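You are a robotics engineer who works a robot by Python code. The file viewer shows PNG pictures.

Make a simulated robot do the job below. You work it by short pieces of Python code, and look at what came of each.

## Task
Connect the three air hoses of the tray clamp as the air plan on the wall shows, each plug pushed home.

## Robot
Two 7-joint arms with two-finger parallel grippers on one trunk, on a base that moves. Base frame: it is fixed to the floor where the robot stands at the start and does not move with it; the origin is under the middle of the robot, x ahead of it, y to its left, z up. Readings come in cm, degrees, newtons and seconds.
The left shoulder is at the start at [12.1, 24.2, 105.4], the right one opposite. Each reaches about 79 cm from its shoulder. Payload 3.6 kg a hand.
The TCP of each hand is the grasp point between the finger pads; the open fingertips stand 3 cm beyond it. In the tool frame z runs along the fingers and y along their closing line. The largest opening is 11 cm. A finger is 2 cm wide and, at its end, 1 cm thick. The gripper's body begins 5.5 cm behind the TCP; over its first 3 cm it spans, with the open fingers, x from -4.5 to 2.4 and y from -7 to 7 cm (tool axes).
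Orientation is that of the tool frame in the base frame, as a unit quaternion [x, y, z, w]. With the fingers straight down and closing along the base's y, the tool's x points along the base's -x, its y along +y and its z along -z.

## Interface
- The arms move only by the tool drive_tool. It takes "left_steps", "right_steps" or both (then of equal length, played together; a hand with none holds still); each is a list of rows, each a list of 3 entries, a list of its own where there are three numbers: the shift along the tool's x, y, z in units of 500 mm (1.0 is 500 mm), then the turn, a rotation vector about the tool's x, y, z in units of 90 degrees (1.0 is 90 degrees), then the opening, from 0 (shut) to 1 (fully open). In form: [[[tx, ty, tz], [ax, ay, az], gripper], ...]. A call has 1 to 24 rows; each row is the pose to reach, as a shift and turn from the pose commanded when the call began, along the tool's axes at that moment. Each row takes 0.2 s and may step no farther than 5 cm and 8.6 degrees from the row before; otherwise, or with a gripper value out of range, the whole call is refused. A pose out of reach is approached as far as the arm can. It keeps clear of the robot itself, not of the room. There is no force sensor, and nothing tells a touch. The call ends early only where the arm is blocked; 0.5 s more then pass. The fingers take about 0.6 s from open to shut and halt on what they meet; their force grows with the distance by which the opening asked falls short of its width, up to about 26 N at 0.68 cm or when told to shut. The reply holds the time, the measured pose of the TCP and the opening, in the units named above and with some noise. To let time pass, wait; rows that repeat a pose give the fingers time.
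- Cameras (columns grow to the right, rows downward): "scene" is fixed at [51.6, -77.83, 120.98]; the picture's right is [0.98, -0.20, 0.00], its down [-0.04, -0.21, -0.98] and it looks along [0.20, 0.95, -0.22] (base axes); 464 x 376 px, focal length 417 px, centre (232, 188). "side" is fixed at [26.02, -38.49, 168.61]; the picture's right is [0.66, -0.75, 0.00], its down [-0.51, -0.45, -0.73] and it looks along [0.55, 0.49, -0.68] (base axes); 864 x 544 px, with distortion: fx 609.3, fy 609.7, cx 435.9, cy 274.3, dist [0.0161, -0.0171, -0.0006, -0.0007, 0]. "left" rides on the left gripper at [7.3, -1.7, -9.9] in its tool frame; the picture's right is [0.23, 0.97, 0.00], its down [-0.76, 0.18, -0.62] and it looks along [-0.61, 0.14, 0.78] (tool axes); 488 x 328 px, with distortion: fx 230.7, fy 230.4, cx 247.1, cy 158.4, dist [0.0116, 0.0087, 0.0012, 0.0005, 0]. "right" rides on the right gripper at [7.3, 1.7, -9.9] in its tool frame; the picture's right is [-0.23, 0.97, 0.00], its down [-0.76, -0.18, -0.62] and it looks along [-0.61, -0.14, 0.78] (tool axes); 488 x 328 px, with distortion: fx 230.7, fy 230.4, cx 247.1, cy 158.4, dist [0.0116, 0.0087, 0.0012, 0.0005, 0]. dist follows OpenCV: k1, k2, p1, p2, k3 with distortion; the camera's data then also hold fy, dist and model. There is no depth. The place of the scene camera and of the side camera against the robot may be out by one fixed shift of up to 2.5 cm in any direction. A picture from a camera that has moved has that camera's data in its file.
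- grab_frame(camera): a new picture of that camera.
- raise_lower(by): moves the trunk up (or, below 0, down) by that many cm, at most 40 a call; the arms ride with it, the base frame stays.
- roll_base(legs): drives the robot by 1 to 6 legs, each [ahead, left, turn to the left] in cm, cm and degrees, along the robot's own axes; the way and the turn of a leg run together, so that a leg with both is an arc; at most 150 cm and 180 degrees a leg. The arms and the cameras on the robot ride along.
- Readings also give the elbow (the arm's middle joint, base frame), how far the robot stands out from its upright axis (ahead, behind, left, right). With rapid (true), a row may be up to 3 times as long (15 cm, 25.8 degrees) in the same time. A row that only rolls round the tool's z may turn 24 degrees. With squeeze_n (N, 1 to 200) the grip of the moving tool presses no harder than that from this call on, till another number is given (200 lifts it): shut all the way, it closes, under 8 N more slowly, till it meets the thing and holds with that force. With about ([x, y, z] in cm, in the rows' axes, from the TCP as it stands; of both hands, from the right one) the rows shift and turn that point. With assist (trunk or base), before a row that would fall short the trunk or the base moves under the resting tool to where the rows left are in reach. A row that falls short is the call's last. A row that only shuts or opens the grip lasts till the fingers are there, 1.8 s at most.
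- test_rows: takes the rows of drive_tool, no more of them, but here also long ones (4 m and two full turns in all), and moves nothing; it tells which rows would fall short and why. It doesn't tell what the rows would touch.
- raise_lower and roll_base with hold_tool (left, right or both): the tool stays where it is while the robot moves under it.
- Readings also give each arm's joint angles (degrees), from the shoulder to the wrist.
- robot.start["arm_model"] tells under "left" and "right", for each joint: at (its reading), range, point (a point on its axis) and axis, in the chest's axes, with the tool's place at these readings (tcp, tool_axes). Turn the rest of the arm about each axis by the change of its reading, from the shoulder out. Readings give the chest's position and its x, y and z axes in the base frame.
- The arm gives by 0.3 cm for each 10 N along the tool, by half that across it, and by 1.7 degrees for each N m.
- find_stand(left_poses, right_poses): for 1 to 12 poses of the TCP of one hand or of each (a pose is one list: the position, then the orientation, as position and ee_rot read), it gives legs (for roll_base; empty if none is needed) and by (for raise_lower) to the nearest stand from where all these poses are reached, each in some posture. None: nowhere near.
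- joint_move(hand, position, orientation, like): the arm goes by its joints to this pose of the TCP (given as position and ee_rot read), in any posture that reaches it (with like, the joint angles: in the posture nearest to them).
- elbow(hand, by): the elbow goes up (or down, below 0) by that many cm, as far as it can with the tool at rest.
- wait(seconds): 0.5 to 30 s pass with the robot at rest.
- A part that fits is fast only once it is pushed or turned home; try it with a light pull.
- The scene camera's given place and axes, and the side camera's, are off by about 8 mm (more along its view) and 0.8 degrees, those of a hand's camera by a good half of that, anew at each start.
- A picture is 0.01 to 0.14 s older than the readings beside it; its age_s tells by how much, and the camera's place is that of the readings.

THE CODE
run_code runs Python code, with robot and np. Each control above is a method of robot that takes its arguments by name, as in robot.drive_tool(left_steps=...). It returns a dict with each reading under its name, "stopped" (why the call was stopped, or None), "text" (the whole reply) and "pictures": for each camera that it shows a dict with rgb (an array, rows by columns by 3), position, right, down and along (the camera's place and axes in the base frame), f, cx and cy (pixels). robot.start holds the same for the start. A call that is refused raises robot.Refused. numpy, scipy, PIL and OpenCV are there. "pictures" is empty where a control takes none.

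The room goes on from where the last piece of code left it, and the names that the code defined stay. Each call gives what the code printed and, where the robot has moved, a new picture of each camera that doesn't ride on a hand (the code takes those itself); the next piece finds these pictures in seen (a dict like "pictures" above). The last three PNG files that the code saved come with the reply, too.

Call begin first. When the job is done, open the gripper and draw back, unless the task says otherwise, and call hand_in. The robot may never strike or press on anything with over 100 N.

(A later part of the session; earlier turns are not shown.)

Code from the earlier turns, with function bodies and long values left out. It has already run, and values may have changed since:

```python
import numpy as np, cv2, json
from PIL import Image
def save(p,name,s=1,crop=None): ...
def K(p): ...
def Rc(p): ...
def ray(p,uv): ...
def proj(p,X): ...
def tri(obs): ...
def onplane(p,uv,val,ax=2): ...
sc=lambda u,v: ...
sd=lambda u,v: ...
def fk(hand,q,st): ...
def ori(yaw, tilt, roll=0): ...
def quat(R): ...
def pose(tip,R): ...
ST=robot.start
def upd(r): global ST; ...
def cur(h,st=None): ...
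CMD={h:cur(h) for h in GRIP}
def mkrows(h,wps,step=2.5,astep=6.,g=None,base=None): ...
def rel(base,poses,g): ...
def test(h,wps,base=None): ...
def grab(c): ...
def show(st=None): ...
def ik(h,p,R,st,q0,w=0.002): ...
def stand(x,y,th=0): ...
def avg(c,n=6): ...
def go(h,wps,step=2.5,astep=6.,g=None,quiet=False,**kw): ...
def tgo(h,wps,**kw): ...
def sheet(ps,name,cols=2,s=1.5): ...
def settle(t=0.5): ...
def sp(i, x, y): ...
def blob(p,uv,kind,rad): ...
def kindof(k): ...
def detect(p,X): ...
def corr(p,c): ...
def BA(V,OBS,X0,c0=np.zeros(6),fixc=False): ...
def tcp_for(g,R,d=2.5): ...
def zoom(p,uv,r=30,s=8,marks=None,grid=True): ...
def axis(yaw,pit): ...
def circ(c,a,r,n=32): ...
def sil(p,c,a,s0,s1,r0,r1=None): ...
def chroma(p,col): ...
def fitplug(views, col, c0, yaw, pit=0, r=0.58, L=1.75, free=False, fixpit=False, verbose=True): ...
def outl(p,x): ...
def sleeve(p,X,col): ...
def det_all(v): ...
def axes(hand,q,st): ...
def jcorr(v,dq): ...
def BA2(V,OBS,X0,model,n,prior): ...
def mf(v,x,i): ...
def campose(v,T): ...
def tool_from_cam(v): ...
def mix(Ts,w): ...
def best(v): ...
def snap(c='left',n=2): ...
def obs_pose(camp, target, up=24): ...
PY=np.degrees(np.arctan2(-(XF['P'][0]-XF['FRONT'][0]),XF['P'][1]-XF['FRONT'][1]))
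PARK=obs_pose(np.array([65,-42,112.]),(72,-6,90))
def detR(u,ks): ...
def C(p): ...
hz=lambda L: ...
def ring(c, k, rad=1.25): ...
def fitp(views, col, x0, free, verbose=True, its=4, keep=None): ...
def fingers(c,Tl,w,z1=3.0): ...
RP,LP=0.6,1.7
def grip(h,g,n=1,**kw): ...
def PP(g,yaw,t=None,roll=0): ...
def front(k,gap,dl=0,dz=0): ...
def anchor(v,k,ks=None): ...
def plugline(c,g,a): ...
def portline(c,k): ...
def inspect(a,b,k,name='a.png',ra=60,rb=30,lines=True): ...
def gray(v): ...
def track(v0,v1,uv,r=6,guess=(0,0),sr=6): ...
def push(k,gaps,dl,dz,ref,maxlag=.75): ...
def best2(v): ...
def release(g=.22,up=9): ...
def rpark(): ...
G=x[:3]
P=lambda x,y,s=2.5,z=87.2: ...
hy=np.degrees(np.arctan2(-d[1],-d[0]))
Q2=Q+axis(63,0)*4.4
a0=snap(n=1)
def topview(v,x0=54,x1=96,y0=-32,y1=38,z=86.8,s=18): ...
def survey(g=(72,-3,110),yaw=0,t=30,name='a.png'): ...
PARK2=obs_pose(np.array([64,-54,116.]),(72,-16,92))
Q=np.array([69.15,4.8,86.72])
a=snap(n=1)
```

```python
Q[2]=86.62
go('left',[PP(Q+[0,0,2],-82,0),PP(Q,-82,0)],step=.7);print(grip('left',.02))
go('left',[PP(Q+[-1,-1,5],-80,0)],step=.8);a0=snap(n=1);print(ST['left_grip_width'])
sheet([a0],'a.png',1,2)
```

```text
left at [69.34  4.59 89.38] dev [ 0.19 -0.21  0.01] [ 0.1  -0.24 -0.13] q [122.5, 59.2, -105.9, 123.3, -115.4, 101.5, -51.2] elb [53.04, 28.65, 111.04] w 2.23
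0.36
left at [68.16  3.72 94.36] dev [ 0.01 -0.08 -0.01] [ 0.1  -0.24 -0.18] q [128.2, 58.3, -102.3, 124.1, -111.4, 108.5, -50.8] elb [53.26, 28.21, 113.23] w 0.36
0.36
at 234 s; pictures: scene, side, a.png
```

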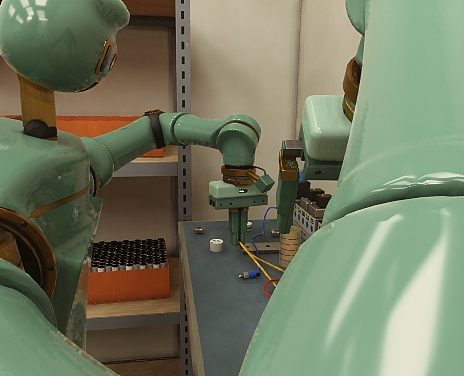

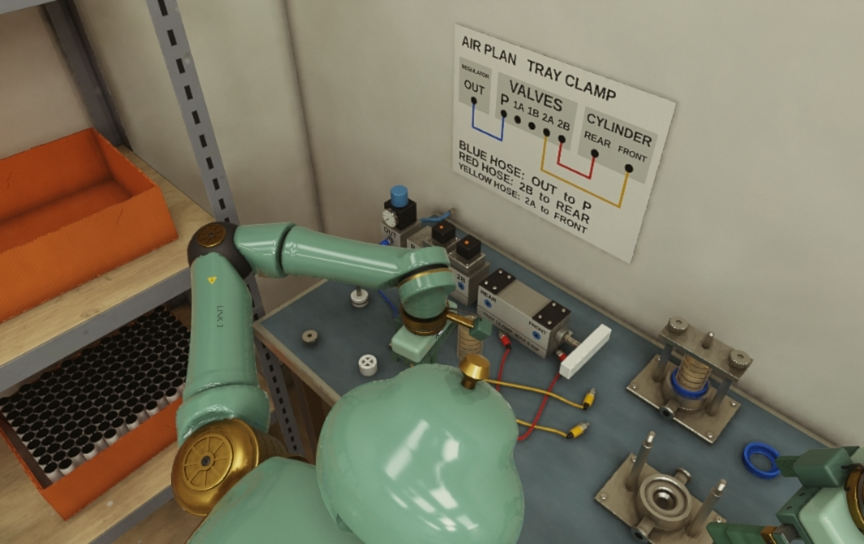

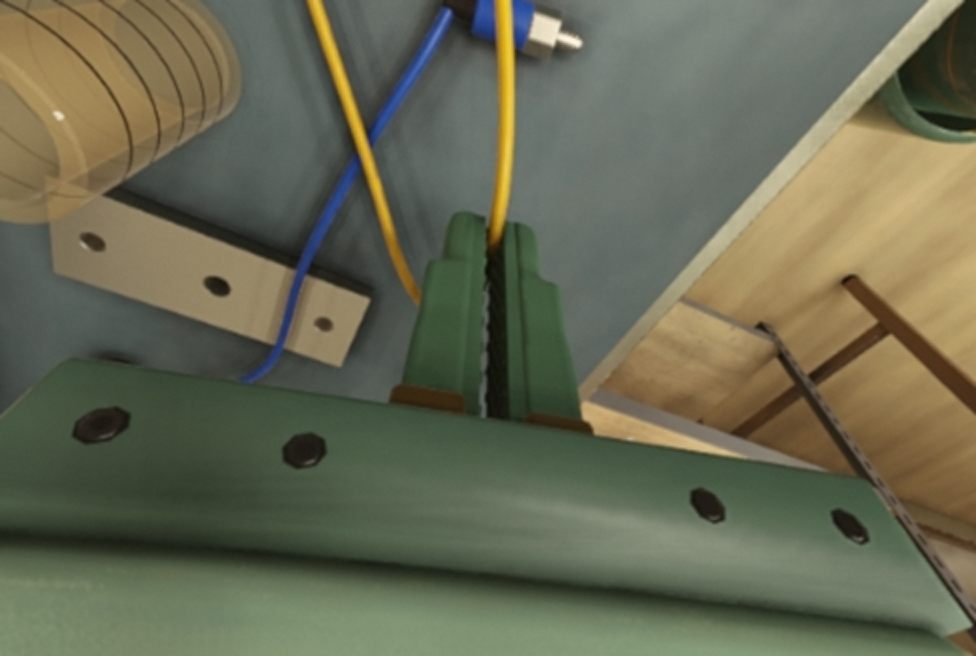

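```python
tgo('left',[PP([65,-1,95],-55,0),PP([62,-8,95],-10,0),PP([61,-14,92],30,0),PP([61,-17,87.3],45,0)],step=1.0,astep=4)
a0=snap(n=1);b0=snap('right',1)
sheet([a0,b0['rgb'][::-1,::-1]],'a.png',2,1.8)
```

```text
left at [ 61.05 -17.02  89.87] dev [ 0.05 -0.02 -0.18] [ 0.11  0.04 -0.08] q [108.4, 20.3, -87.2, 125.4, -122.2, 111.8, 113.4] elb [65.64, 11.44, 107.93] w 0.36
at 243 s; pictures: scene, side, a.png
```

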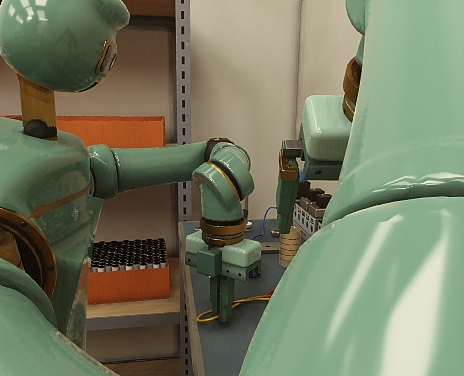

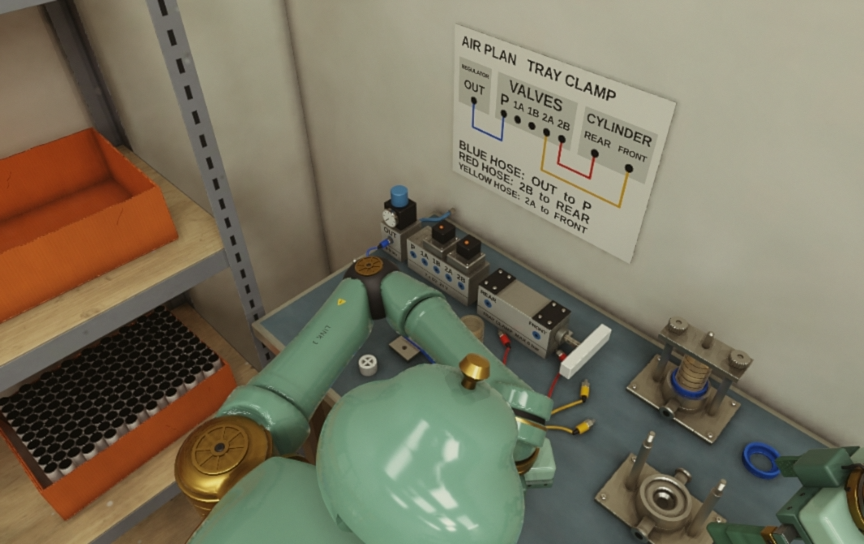

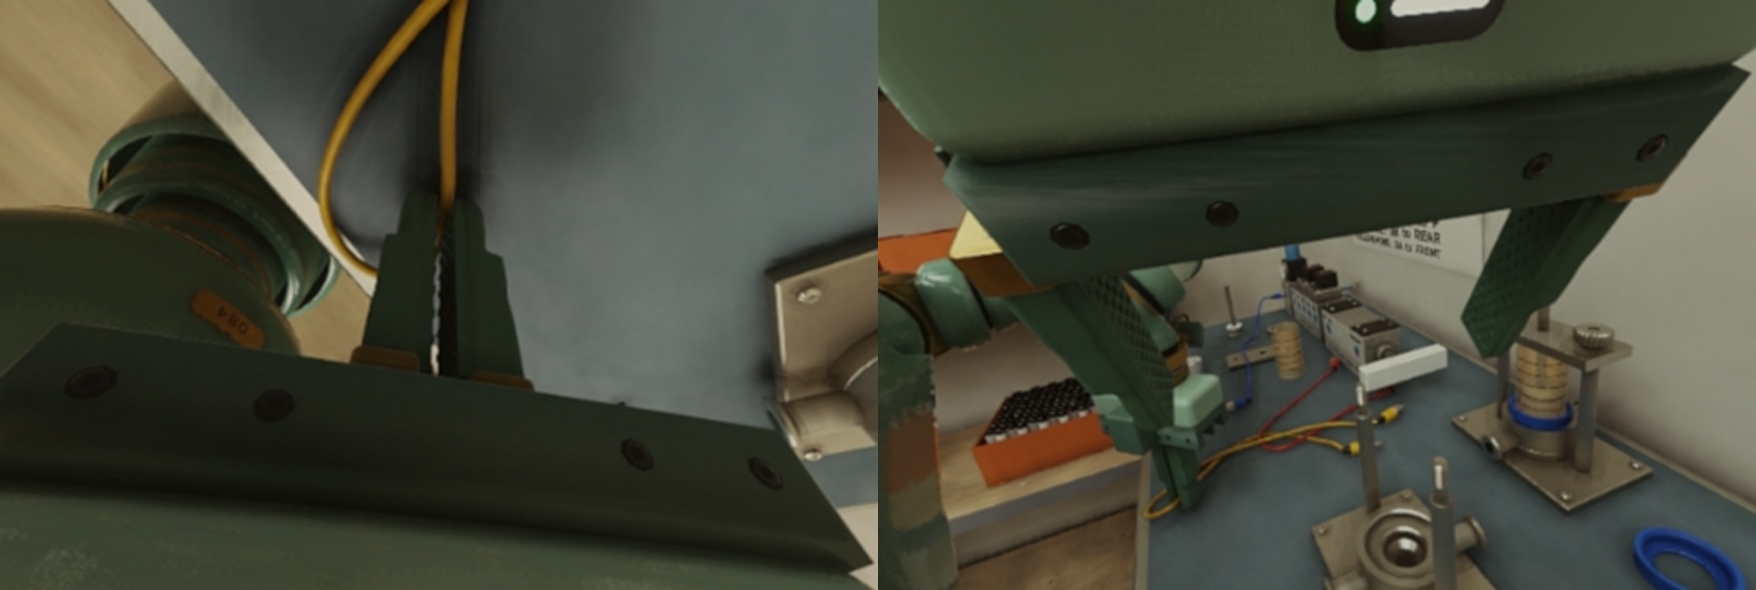

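```python
go('left',[PP([64,-19,87.0],50,0)],step=.8);grip('left',.15)
go('left',[PP([64,-19,95],50,0)],step=1.5)
tgo('left',[PP([68,-8,104],10,20)])
a=survey()
```

```text
left at [ 64.11 -19.11  89.76] dev [ 0.11 -0.11  0.01] [ 0.16  0.2  -0.1 ] q [108.3, 17.2, -87.9, 117.2, -122.8, 111.6, 113.4] elb [66.22, 9.65, 108.01] w 0.36
left at [ 64.04 -18.95  97.6 ] dev [ 0.04  0.05 -0.15] [ 0.21  0.1  -0.1 ] q [117.3, 16.9, -81.6, 114.2, -114.9, 118.3, 108.6] elb [65.31, 9.41, 112.95] w 1.67
left at [ 67.16  -8.29 106.57] dev [ 0.09 -0.13 -0.01] [ 0.24  0.13 -0.17] q [138.8, 35.9, -87.1, 123.9, -115.3, 118.7, 57.3] elb [58.08, 19.27, 121.22] w 1.67
left at [ 70.78  -3.01 112.43] dev [ 0.16 -0.01  0.05] [ 0.03 -0.27 -0.11] q [145.5, 46.4, -88.1, 121.0, -118.1, 115.1, 36.5] elb [53.63, 23.98, 121.45] w 11.0
at 252 s; pictures: scene, side, a.png
```

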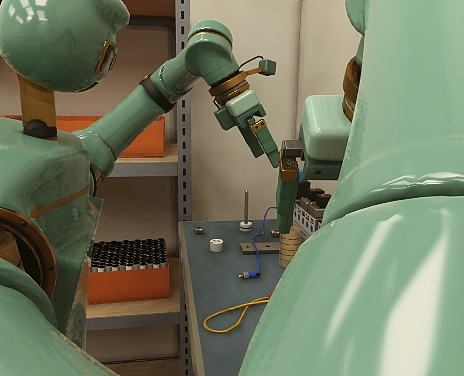

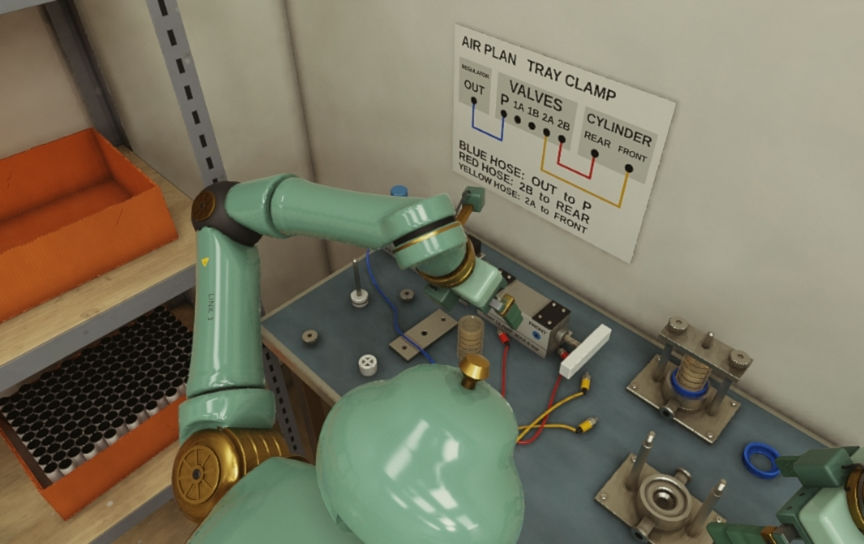

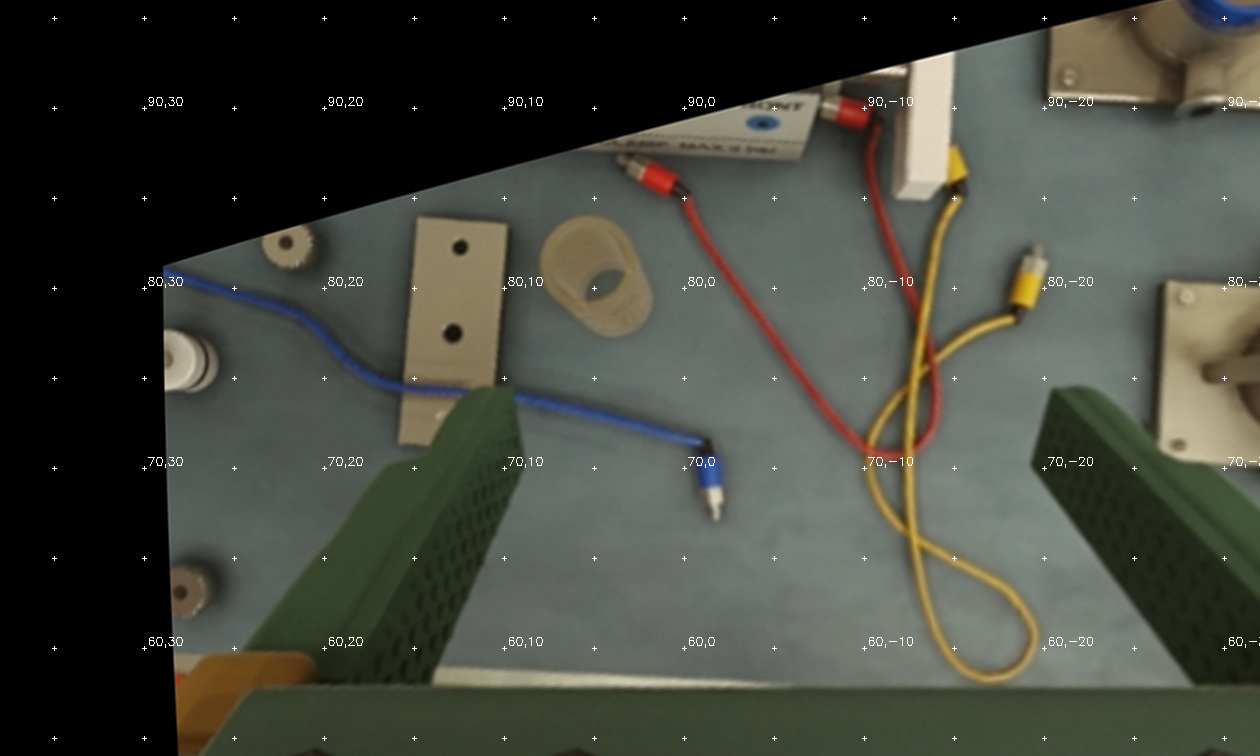

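```python
x=fitp([C(a)],'b',[69.8,-1.4,86.9,-170,0,RP,LP],[0,1,3])
G=x[:3].copy();yaw=x[3]
tgo('left',[PP([70,-1,104],-80),PP(G+[0,0,10],yaw),PP(G+[0,0,4],yaw)],g=.24);settle()
a=snap(n=1);x=fitp([C(a)],'b',x,[0,1,3]);save(a,'a.png',2)
sheet([zoom(a,proj(C(a),x[:3]),50,8,outl(C(a),x))],'b.png',1,1)
```

```text
plug [  69.83   -1.43   86.9  -172.83    0.      0.6     1.7 ] rms 0.23
left at [70.79 -1.36 93.38] dev [ 0.03 -0.04 -0.1 ] [-0.01 -0.04  0.05] q [122.4, 42.2, -104.2, 102.3, -98.2, 114.4, -153.1] elb [59.46, 22.15, 113.27] w 2.62
plug [  70.     -1.53   86.9  -172.74    0.      0.6     1.7 ] rms 0.57
at 260 s; pictures: scene, side, a.png, b.png
```

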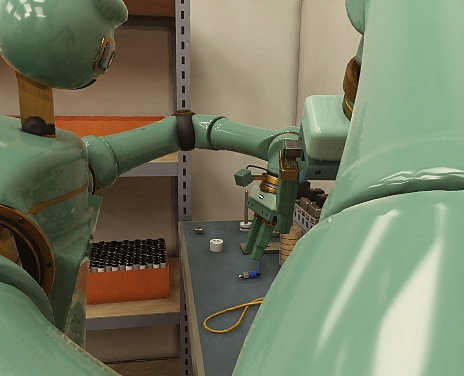

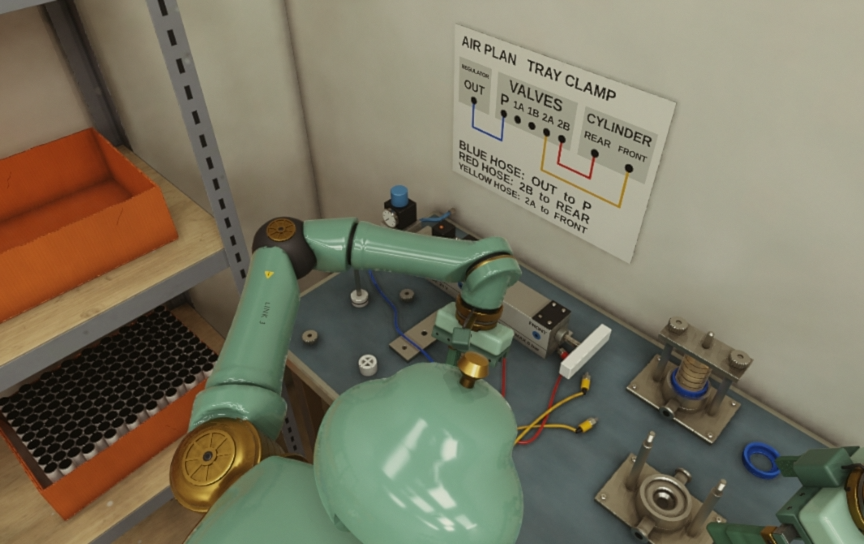

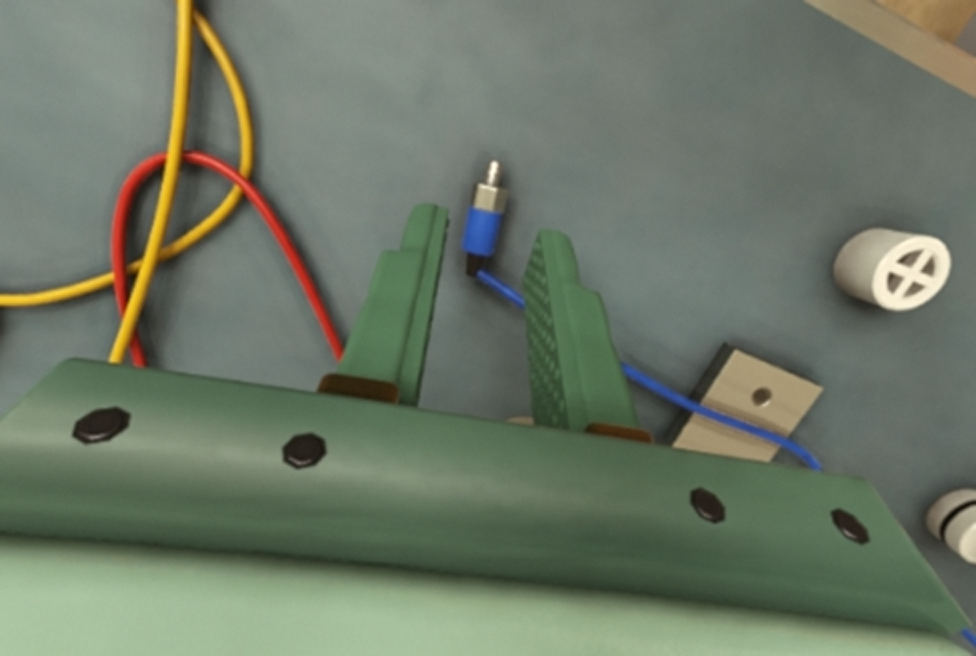

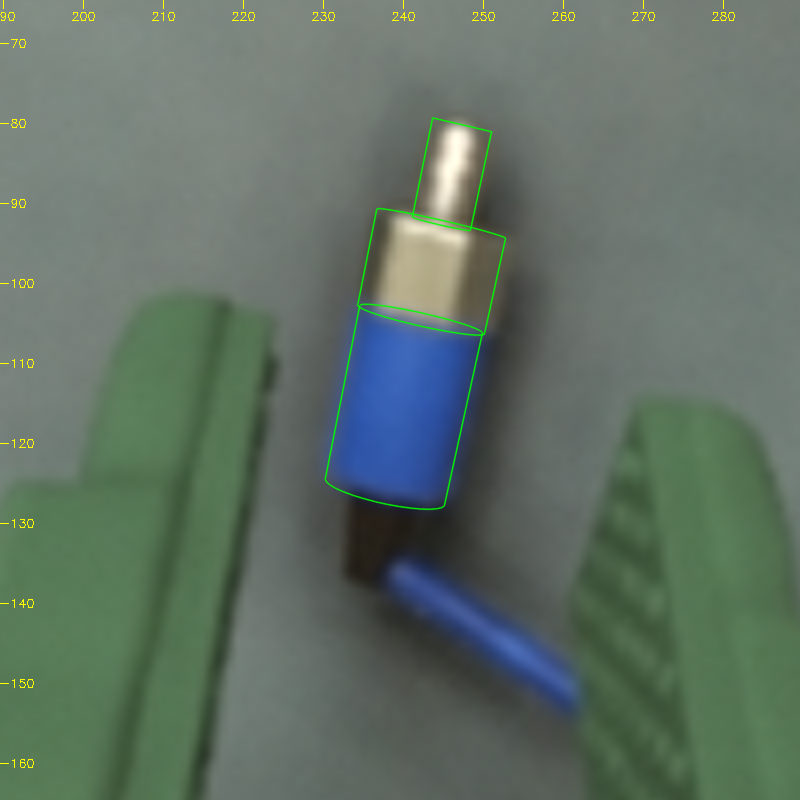

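```python
def pick(x,col,g=.24,back=.05,lift=3):
    x=np.array(x,float)
    G=x[:3]-back*axis(x[3],0)
    go('left',PP(G+[0,0,1.6],x[3]),step=1,g=g,quiet=True);settle();a=snap(n=1);x1=fitp([C(a)],col,x,[0,1,3],its=5)
    if np.linalg.norm(x1[:2]-x[:2])>.6 or abs(x1[3]-x[3])>15: save(a,'a.png',2);raise RuntimeError('plug moved')
    # the fit is made with the same pose estimate, so allow for its offset from the command
    off=CMD['left'][0]-best(a)[0];G=x1[:3]-back*axis(x1[3],0)+np.r_[off[:2],0]
    go('left',[PP(G+[0,0,.4],x1[3]),PP(G,x1[3])],step=.4);a0=snap(n=1)
    w=grip('left',0);a1=snap(n=1);print('width',w)
    go('left',PP(G+[0,0,lift],x1[3]),step=1);a2=snap(n=1);print('width',ST['left_grip_width'])
    sheet([zoom(v,(245,115),50,5) for v in (a0,a1,a2)],'a.png',3,1)
    return G,x1[3],a2
G,yaw,ah=pick(x,'b')
```

```text
plug [  70.03   -1.43   86.9  -172.41    0.      0.6     1.7 ] rms 0.65
left at [71.07 -1.29 89.37] dev [ 0.04 -0.03 -0.11] [-0.04 -0.04  0.1 ] q [117.5, 42.2, -104.9, 102.3, -99.9, 109.5, -150.8] elb [60.12, 22.24, 111.44] w 2.62
width 1.19
left at [71.08 -1.33 92.45] dev [ 0.05 -0.07 -0.03] [-0.04 -0.04  0.1 ] q [121.1, 42.2, -104.3, 101.9, -98.7, 113.3, -152.6] elb [59.61, 22.36, 112.99] w 1.19
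width 1.19
at 264 s; pictures: scene, side, a.png
```

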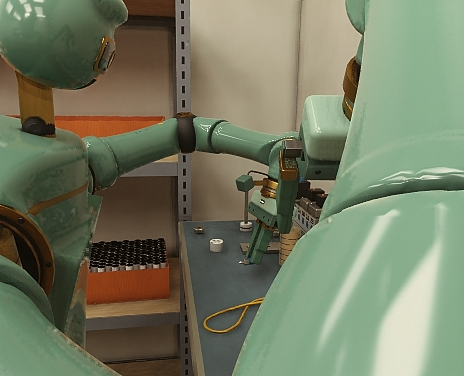

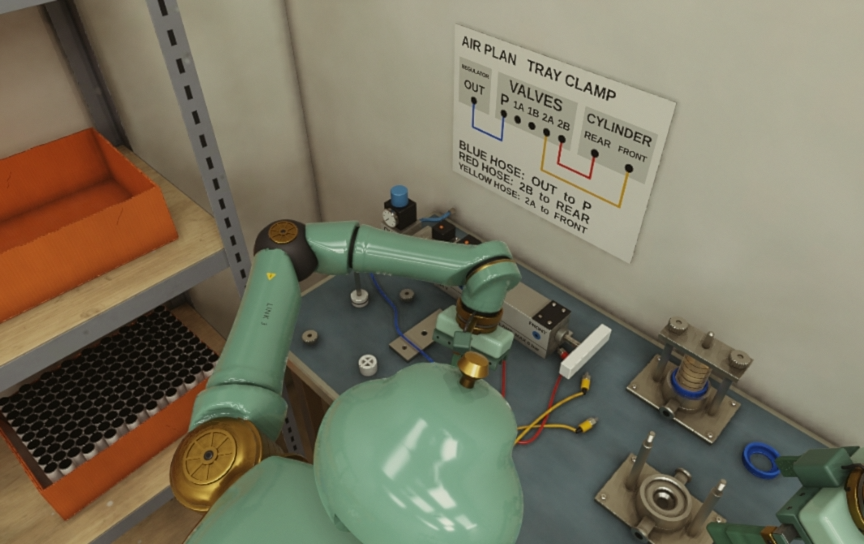

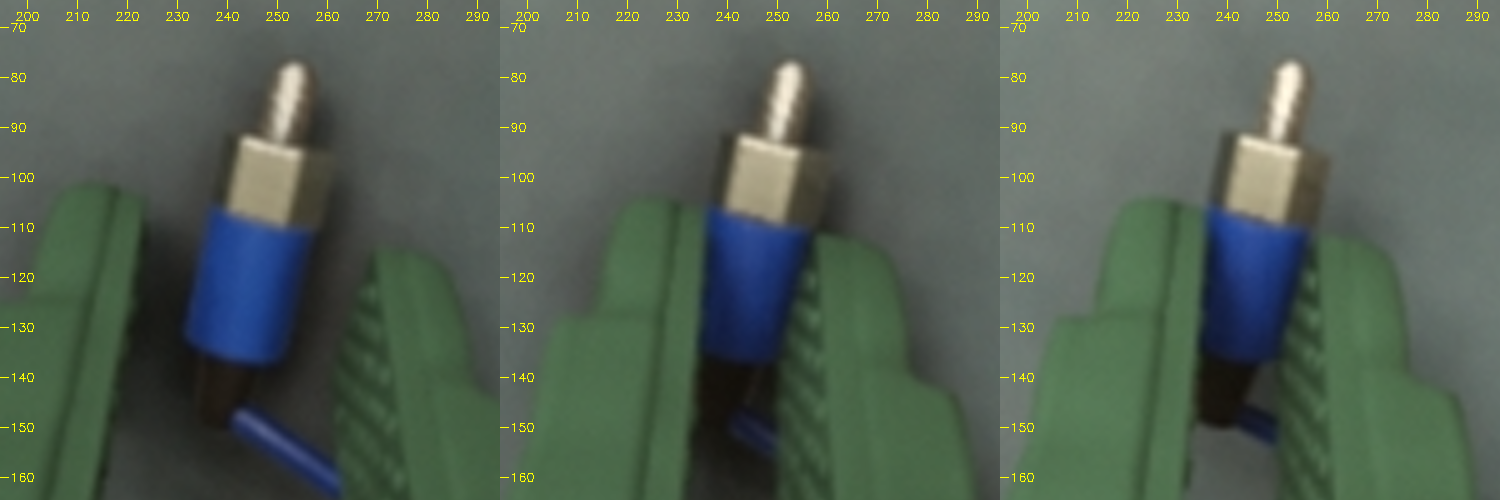

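```python
tgo('left',[PP([69,1,96],-150),PP([70,4,99],-90),PP([73,8,100],-40),PP([79,15,99],PY)],step=1.0,astep=4)
a2=snap(n=1);s2=grab('side')
tgo('left',[PP([84.3,23,96],PY),PP(front('P',1.8)+[0,0,3],PY)],step=.8,astep=4)
a3=snap(n=1)
sheet([a2,a3],'a.png',2,1.8)
```

```text
left at [ 78.23  15.12 101.74] dev [0.17 0.07 0.16] [ 0.04 -0.06  0.09] q [129.3, 68.2, -94.6, 107.5, -122.1, 106.4, 2.3] elb [48.72, 31.27, 112.19] w 1.19
left at [83.76 26.7  96.03] dev [-0.03  0.14  0.02] [ 0.06 -0.06 -0.02] q [119.9, 68.8, -95.5, 83.6, -118.1, 94.0, -16.6] elb [49.1, 31.71, 109.67] w 1.19
at 278 s; pictures: scene, side, a.png
```

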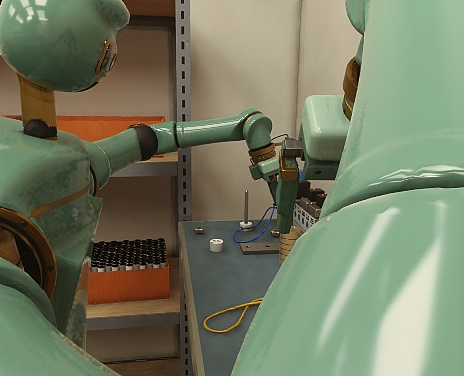

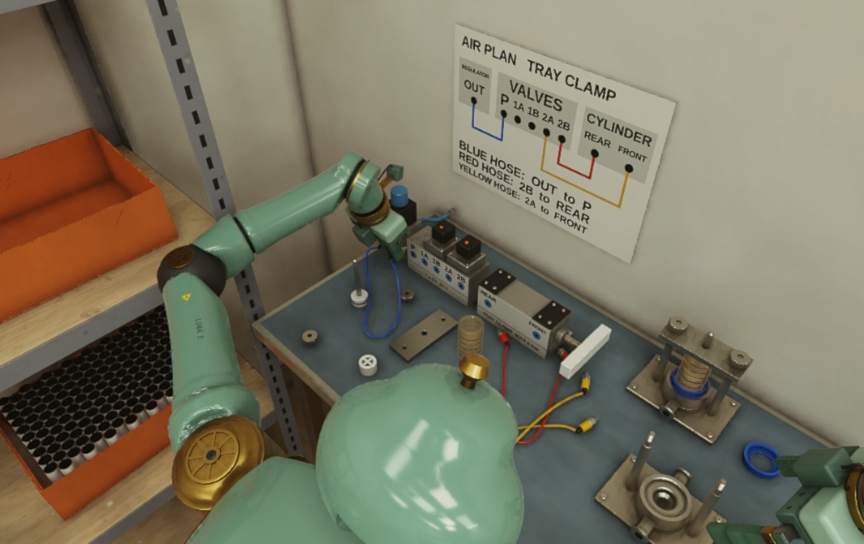

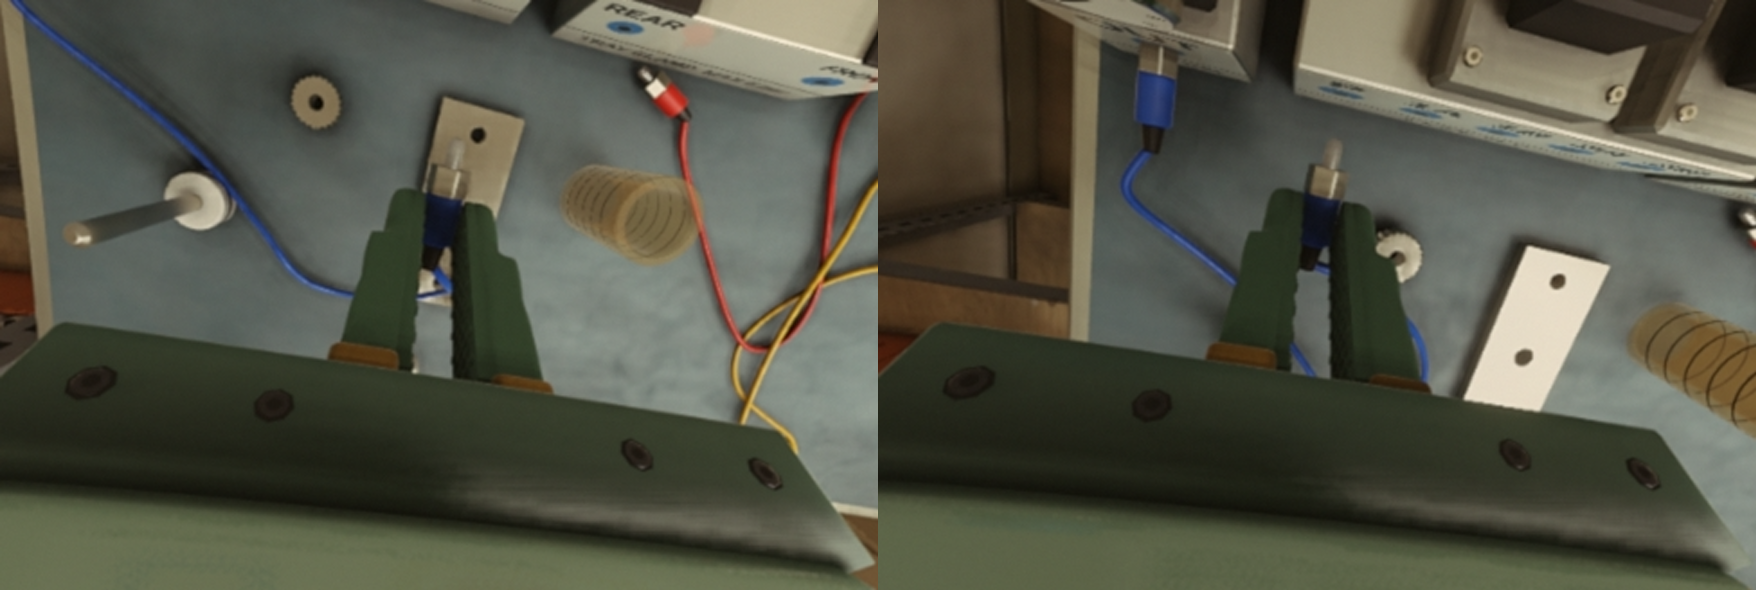

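```python
print(anchor(a3,'P',['P','1A','1B']) and '')
dl,dz=-0.05,0.13
go('left',[PP(front('P',1.4,dl,dz)+[0,0,1.5],PY),PP(front('P',1.4,dl,dz),PY)],step=.7)
tgo('right',[PARK,obs_pose(np.array([68,-22,106.]),(85,15,90.5)),obs_pose(np.array([76,-5,101.]),(88,24,90.5),up=22)])
settle();a4=snap(n=3);b4=snap('right',3)
ca,cb=inspect(a4,b4,'P',ra=42,rb=21);inspect(a4,b4,'P','b.png',42,21,lines=False);save(b4['rgb'][::-1,::-1],'c.png',2)
```

```text
anchor left [[0.09, 0.01, 0.01], [0.09, 0.04, -0.0], [0.06, 0.04, -0.01]]

left at [84.29 26.35 93.24] dev [ 0.1  -0.14  0.1 ] [ 0.06 -0.06 -0.02] q [115.8, 68.7, -95.2, 84.0, -117.4, 89.2, -13.9] elb [49.09, 31.23, 108.44] w 1.19
right at [ 82.19   5.82 100.27] dev [-0.07  0.12  0.14] [-0.19 -0.05  0.26] q [102.6, -17.8, -69.6, 54.8, 90.3, -66.0, 20.9] elb [64.38, -32.59, 105.46] w 10.99
 anchor left [[0.0, 0.02, -0.0]]
 anchor right [[0.06, -0.05, -0.05]]
assumed tip: gap 1.31 lat -0.10 up 0.15 axis [-0.05  0.01]
 anchor left [[0.0, 0.02, -0.0]]
 anchor right [[0.06, -0.05, -0.05]]
assumed tip: gap 1.31 lat -0.10 up 0.15 axis [-0.05  0.01]
at 286 s; pictures: scene, side, a.png, b.png, c.png
```

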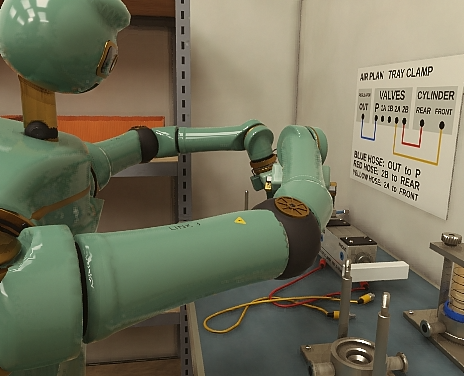

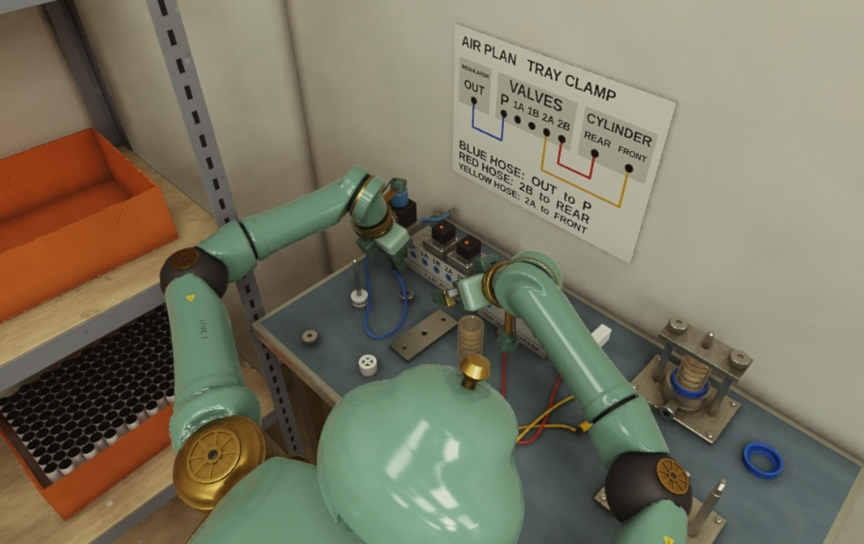

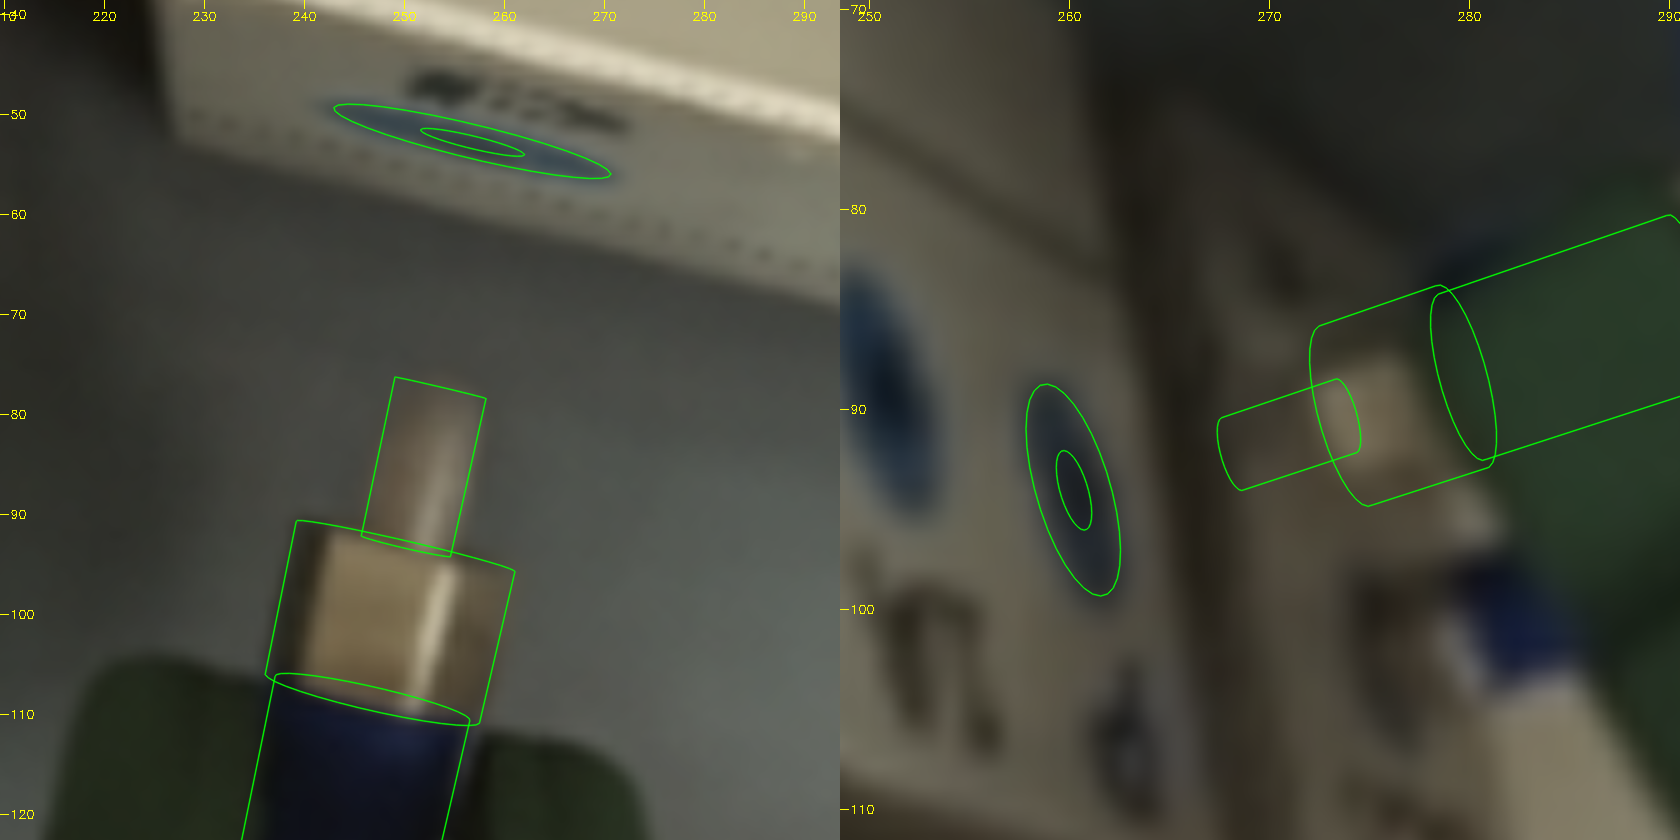

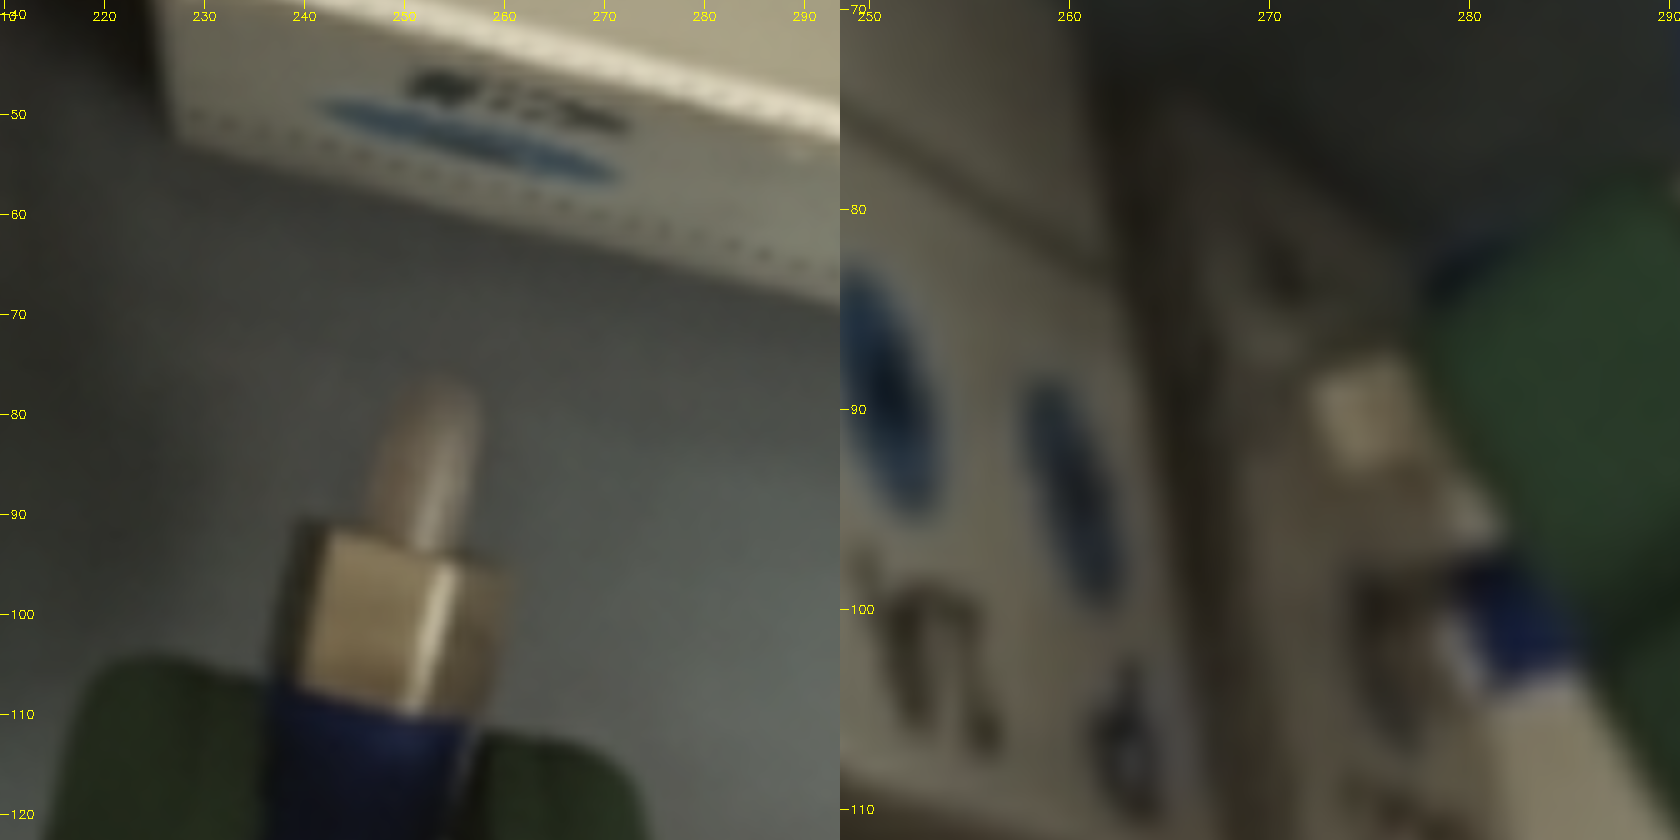

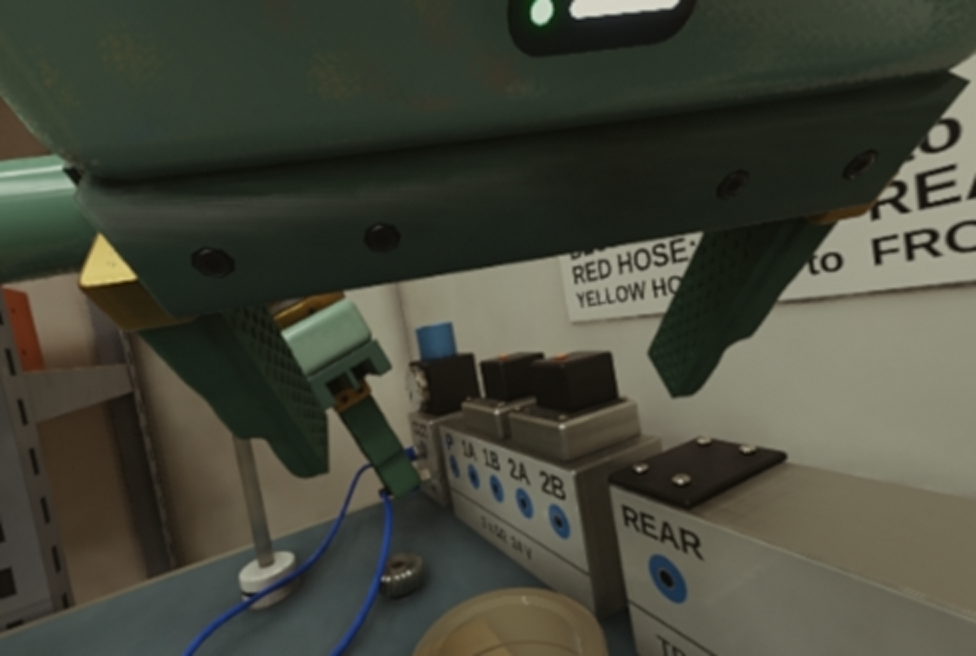

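```python
dl,dz=0.02,0.14
go('left',PP(front('P',0.6,dl,dz),PY),step=.4);settle()
a4=snap(n=2);b4=snap('right',2);ref=(a4,b4,.6)
o=push('P',[.2,-.1,-.4],dl,dz,ref,maxlag=.3)
inspect(*o[-1],'P','b.png',42,21,lines=False);
```

```text
left at [85.12 26.44 93.19] dev [ 0.13 -0.08  0.04] [ 0.06 -0.06 -0.02] q [118.7, 67.2, -99.1, 81.8, -115.2, 87.8, -14.2] elb [49.64, 30.91, 109.11] w 1.19
gap 0.20: seen gap 0.23 rise 0.12 (0.86) | read gap 0.10 lat -0.02 z 0.19 rot [ 0.09 -0.03 -0.15] | slip px [-0.12  0.38] 1.0 1.19
gap -0.10: seen gap -0.03 rise 0.11 (0.89) | read gap -0.10 lat -0.01 z 0.23 rot [0.11 0.05 0.03] | slip px [0.   0.12] 0.99 1.19
gap -0.40: seen gap -0.18 rise 0.11 (0.85) | read gap -0.23 lat -0.12 z 0.19 rot [0.02 0.12 0.02] | slip px [0. 0.] 0.98 1.19
assumed tip: gap -0.28 lat -0.06 up 0.26 axis [ 0.01 -0.08]
at 291 s; pictures: scene, side, b.png
```

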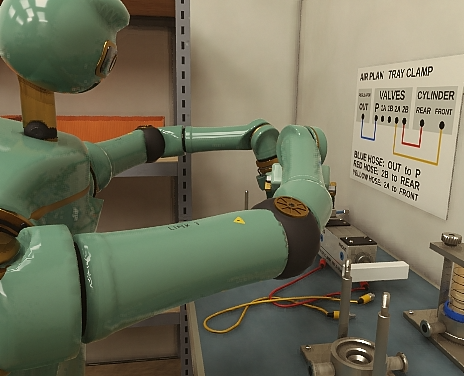

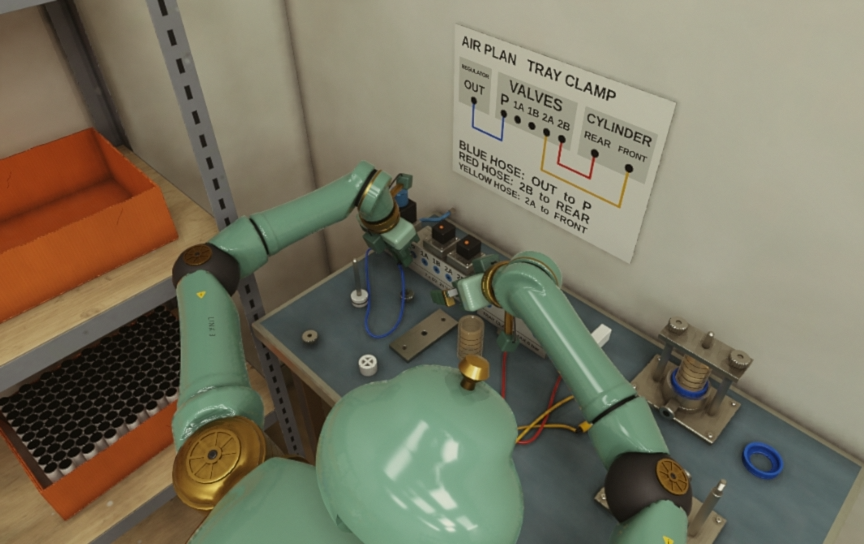

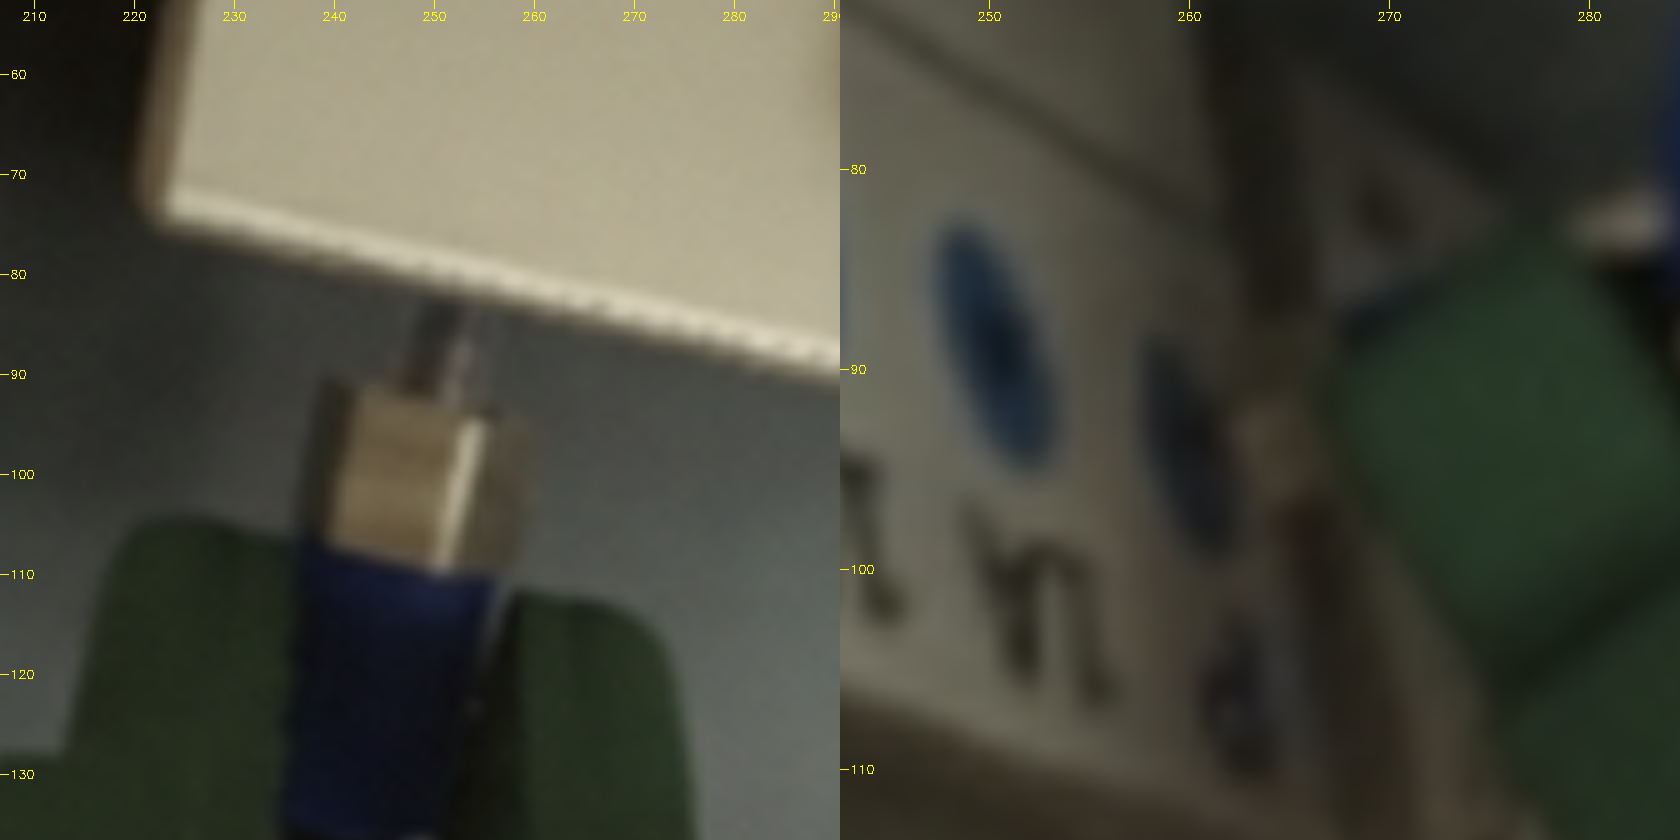

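```python
dz=0.17
o=push('P',[-.7,-.95,-1.15,-1.35],dl,dz,ref,maxlag=.7)
inspect(*o[-1],'P','b.png',42,21,lines=False);
```

```text
gap -0.70: seen gap -0.34 rise 0.11 (0.86) | read gap -0.35 lat -0.09 z 0.14 rot [0.05 0.45 0.07] | slip px [0.   0.12] 0.98 1.19
gap -0.95: seen gap -0.47 rise 0.12 (0.84) | read gap -0.48 lat -0.15 z 0.22 rot [-0.16  0.76 -0.  ] | slip px [0. 0.] 0.98 1.19
gap -1.15: seen gap -0.77 rise 0.13 (0.85) | read gap -0.83 lat -0.05 z 0.18 rot [-0.03  0.61 -0.02] | slip px [0. 0.] 0.98 1.19
gap -1.35: seen gap -0.86 rise 0.10 (0.83) | read gap -0.94 lat -0.06 z 0.20 rot [-0.1   0.77 -0.17] | slip px [0. 0.] 0.98 1.19
assumed tip: gap -0.90 lat -0.06 up 0.33 axis [-0.17 -0.77]
at 295 s; pictures: scene, side, b.png
```

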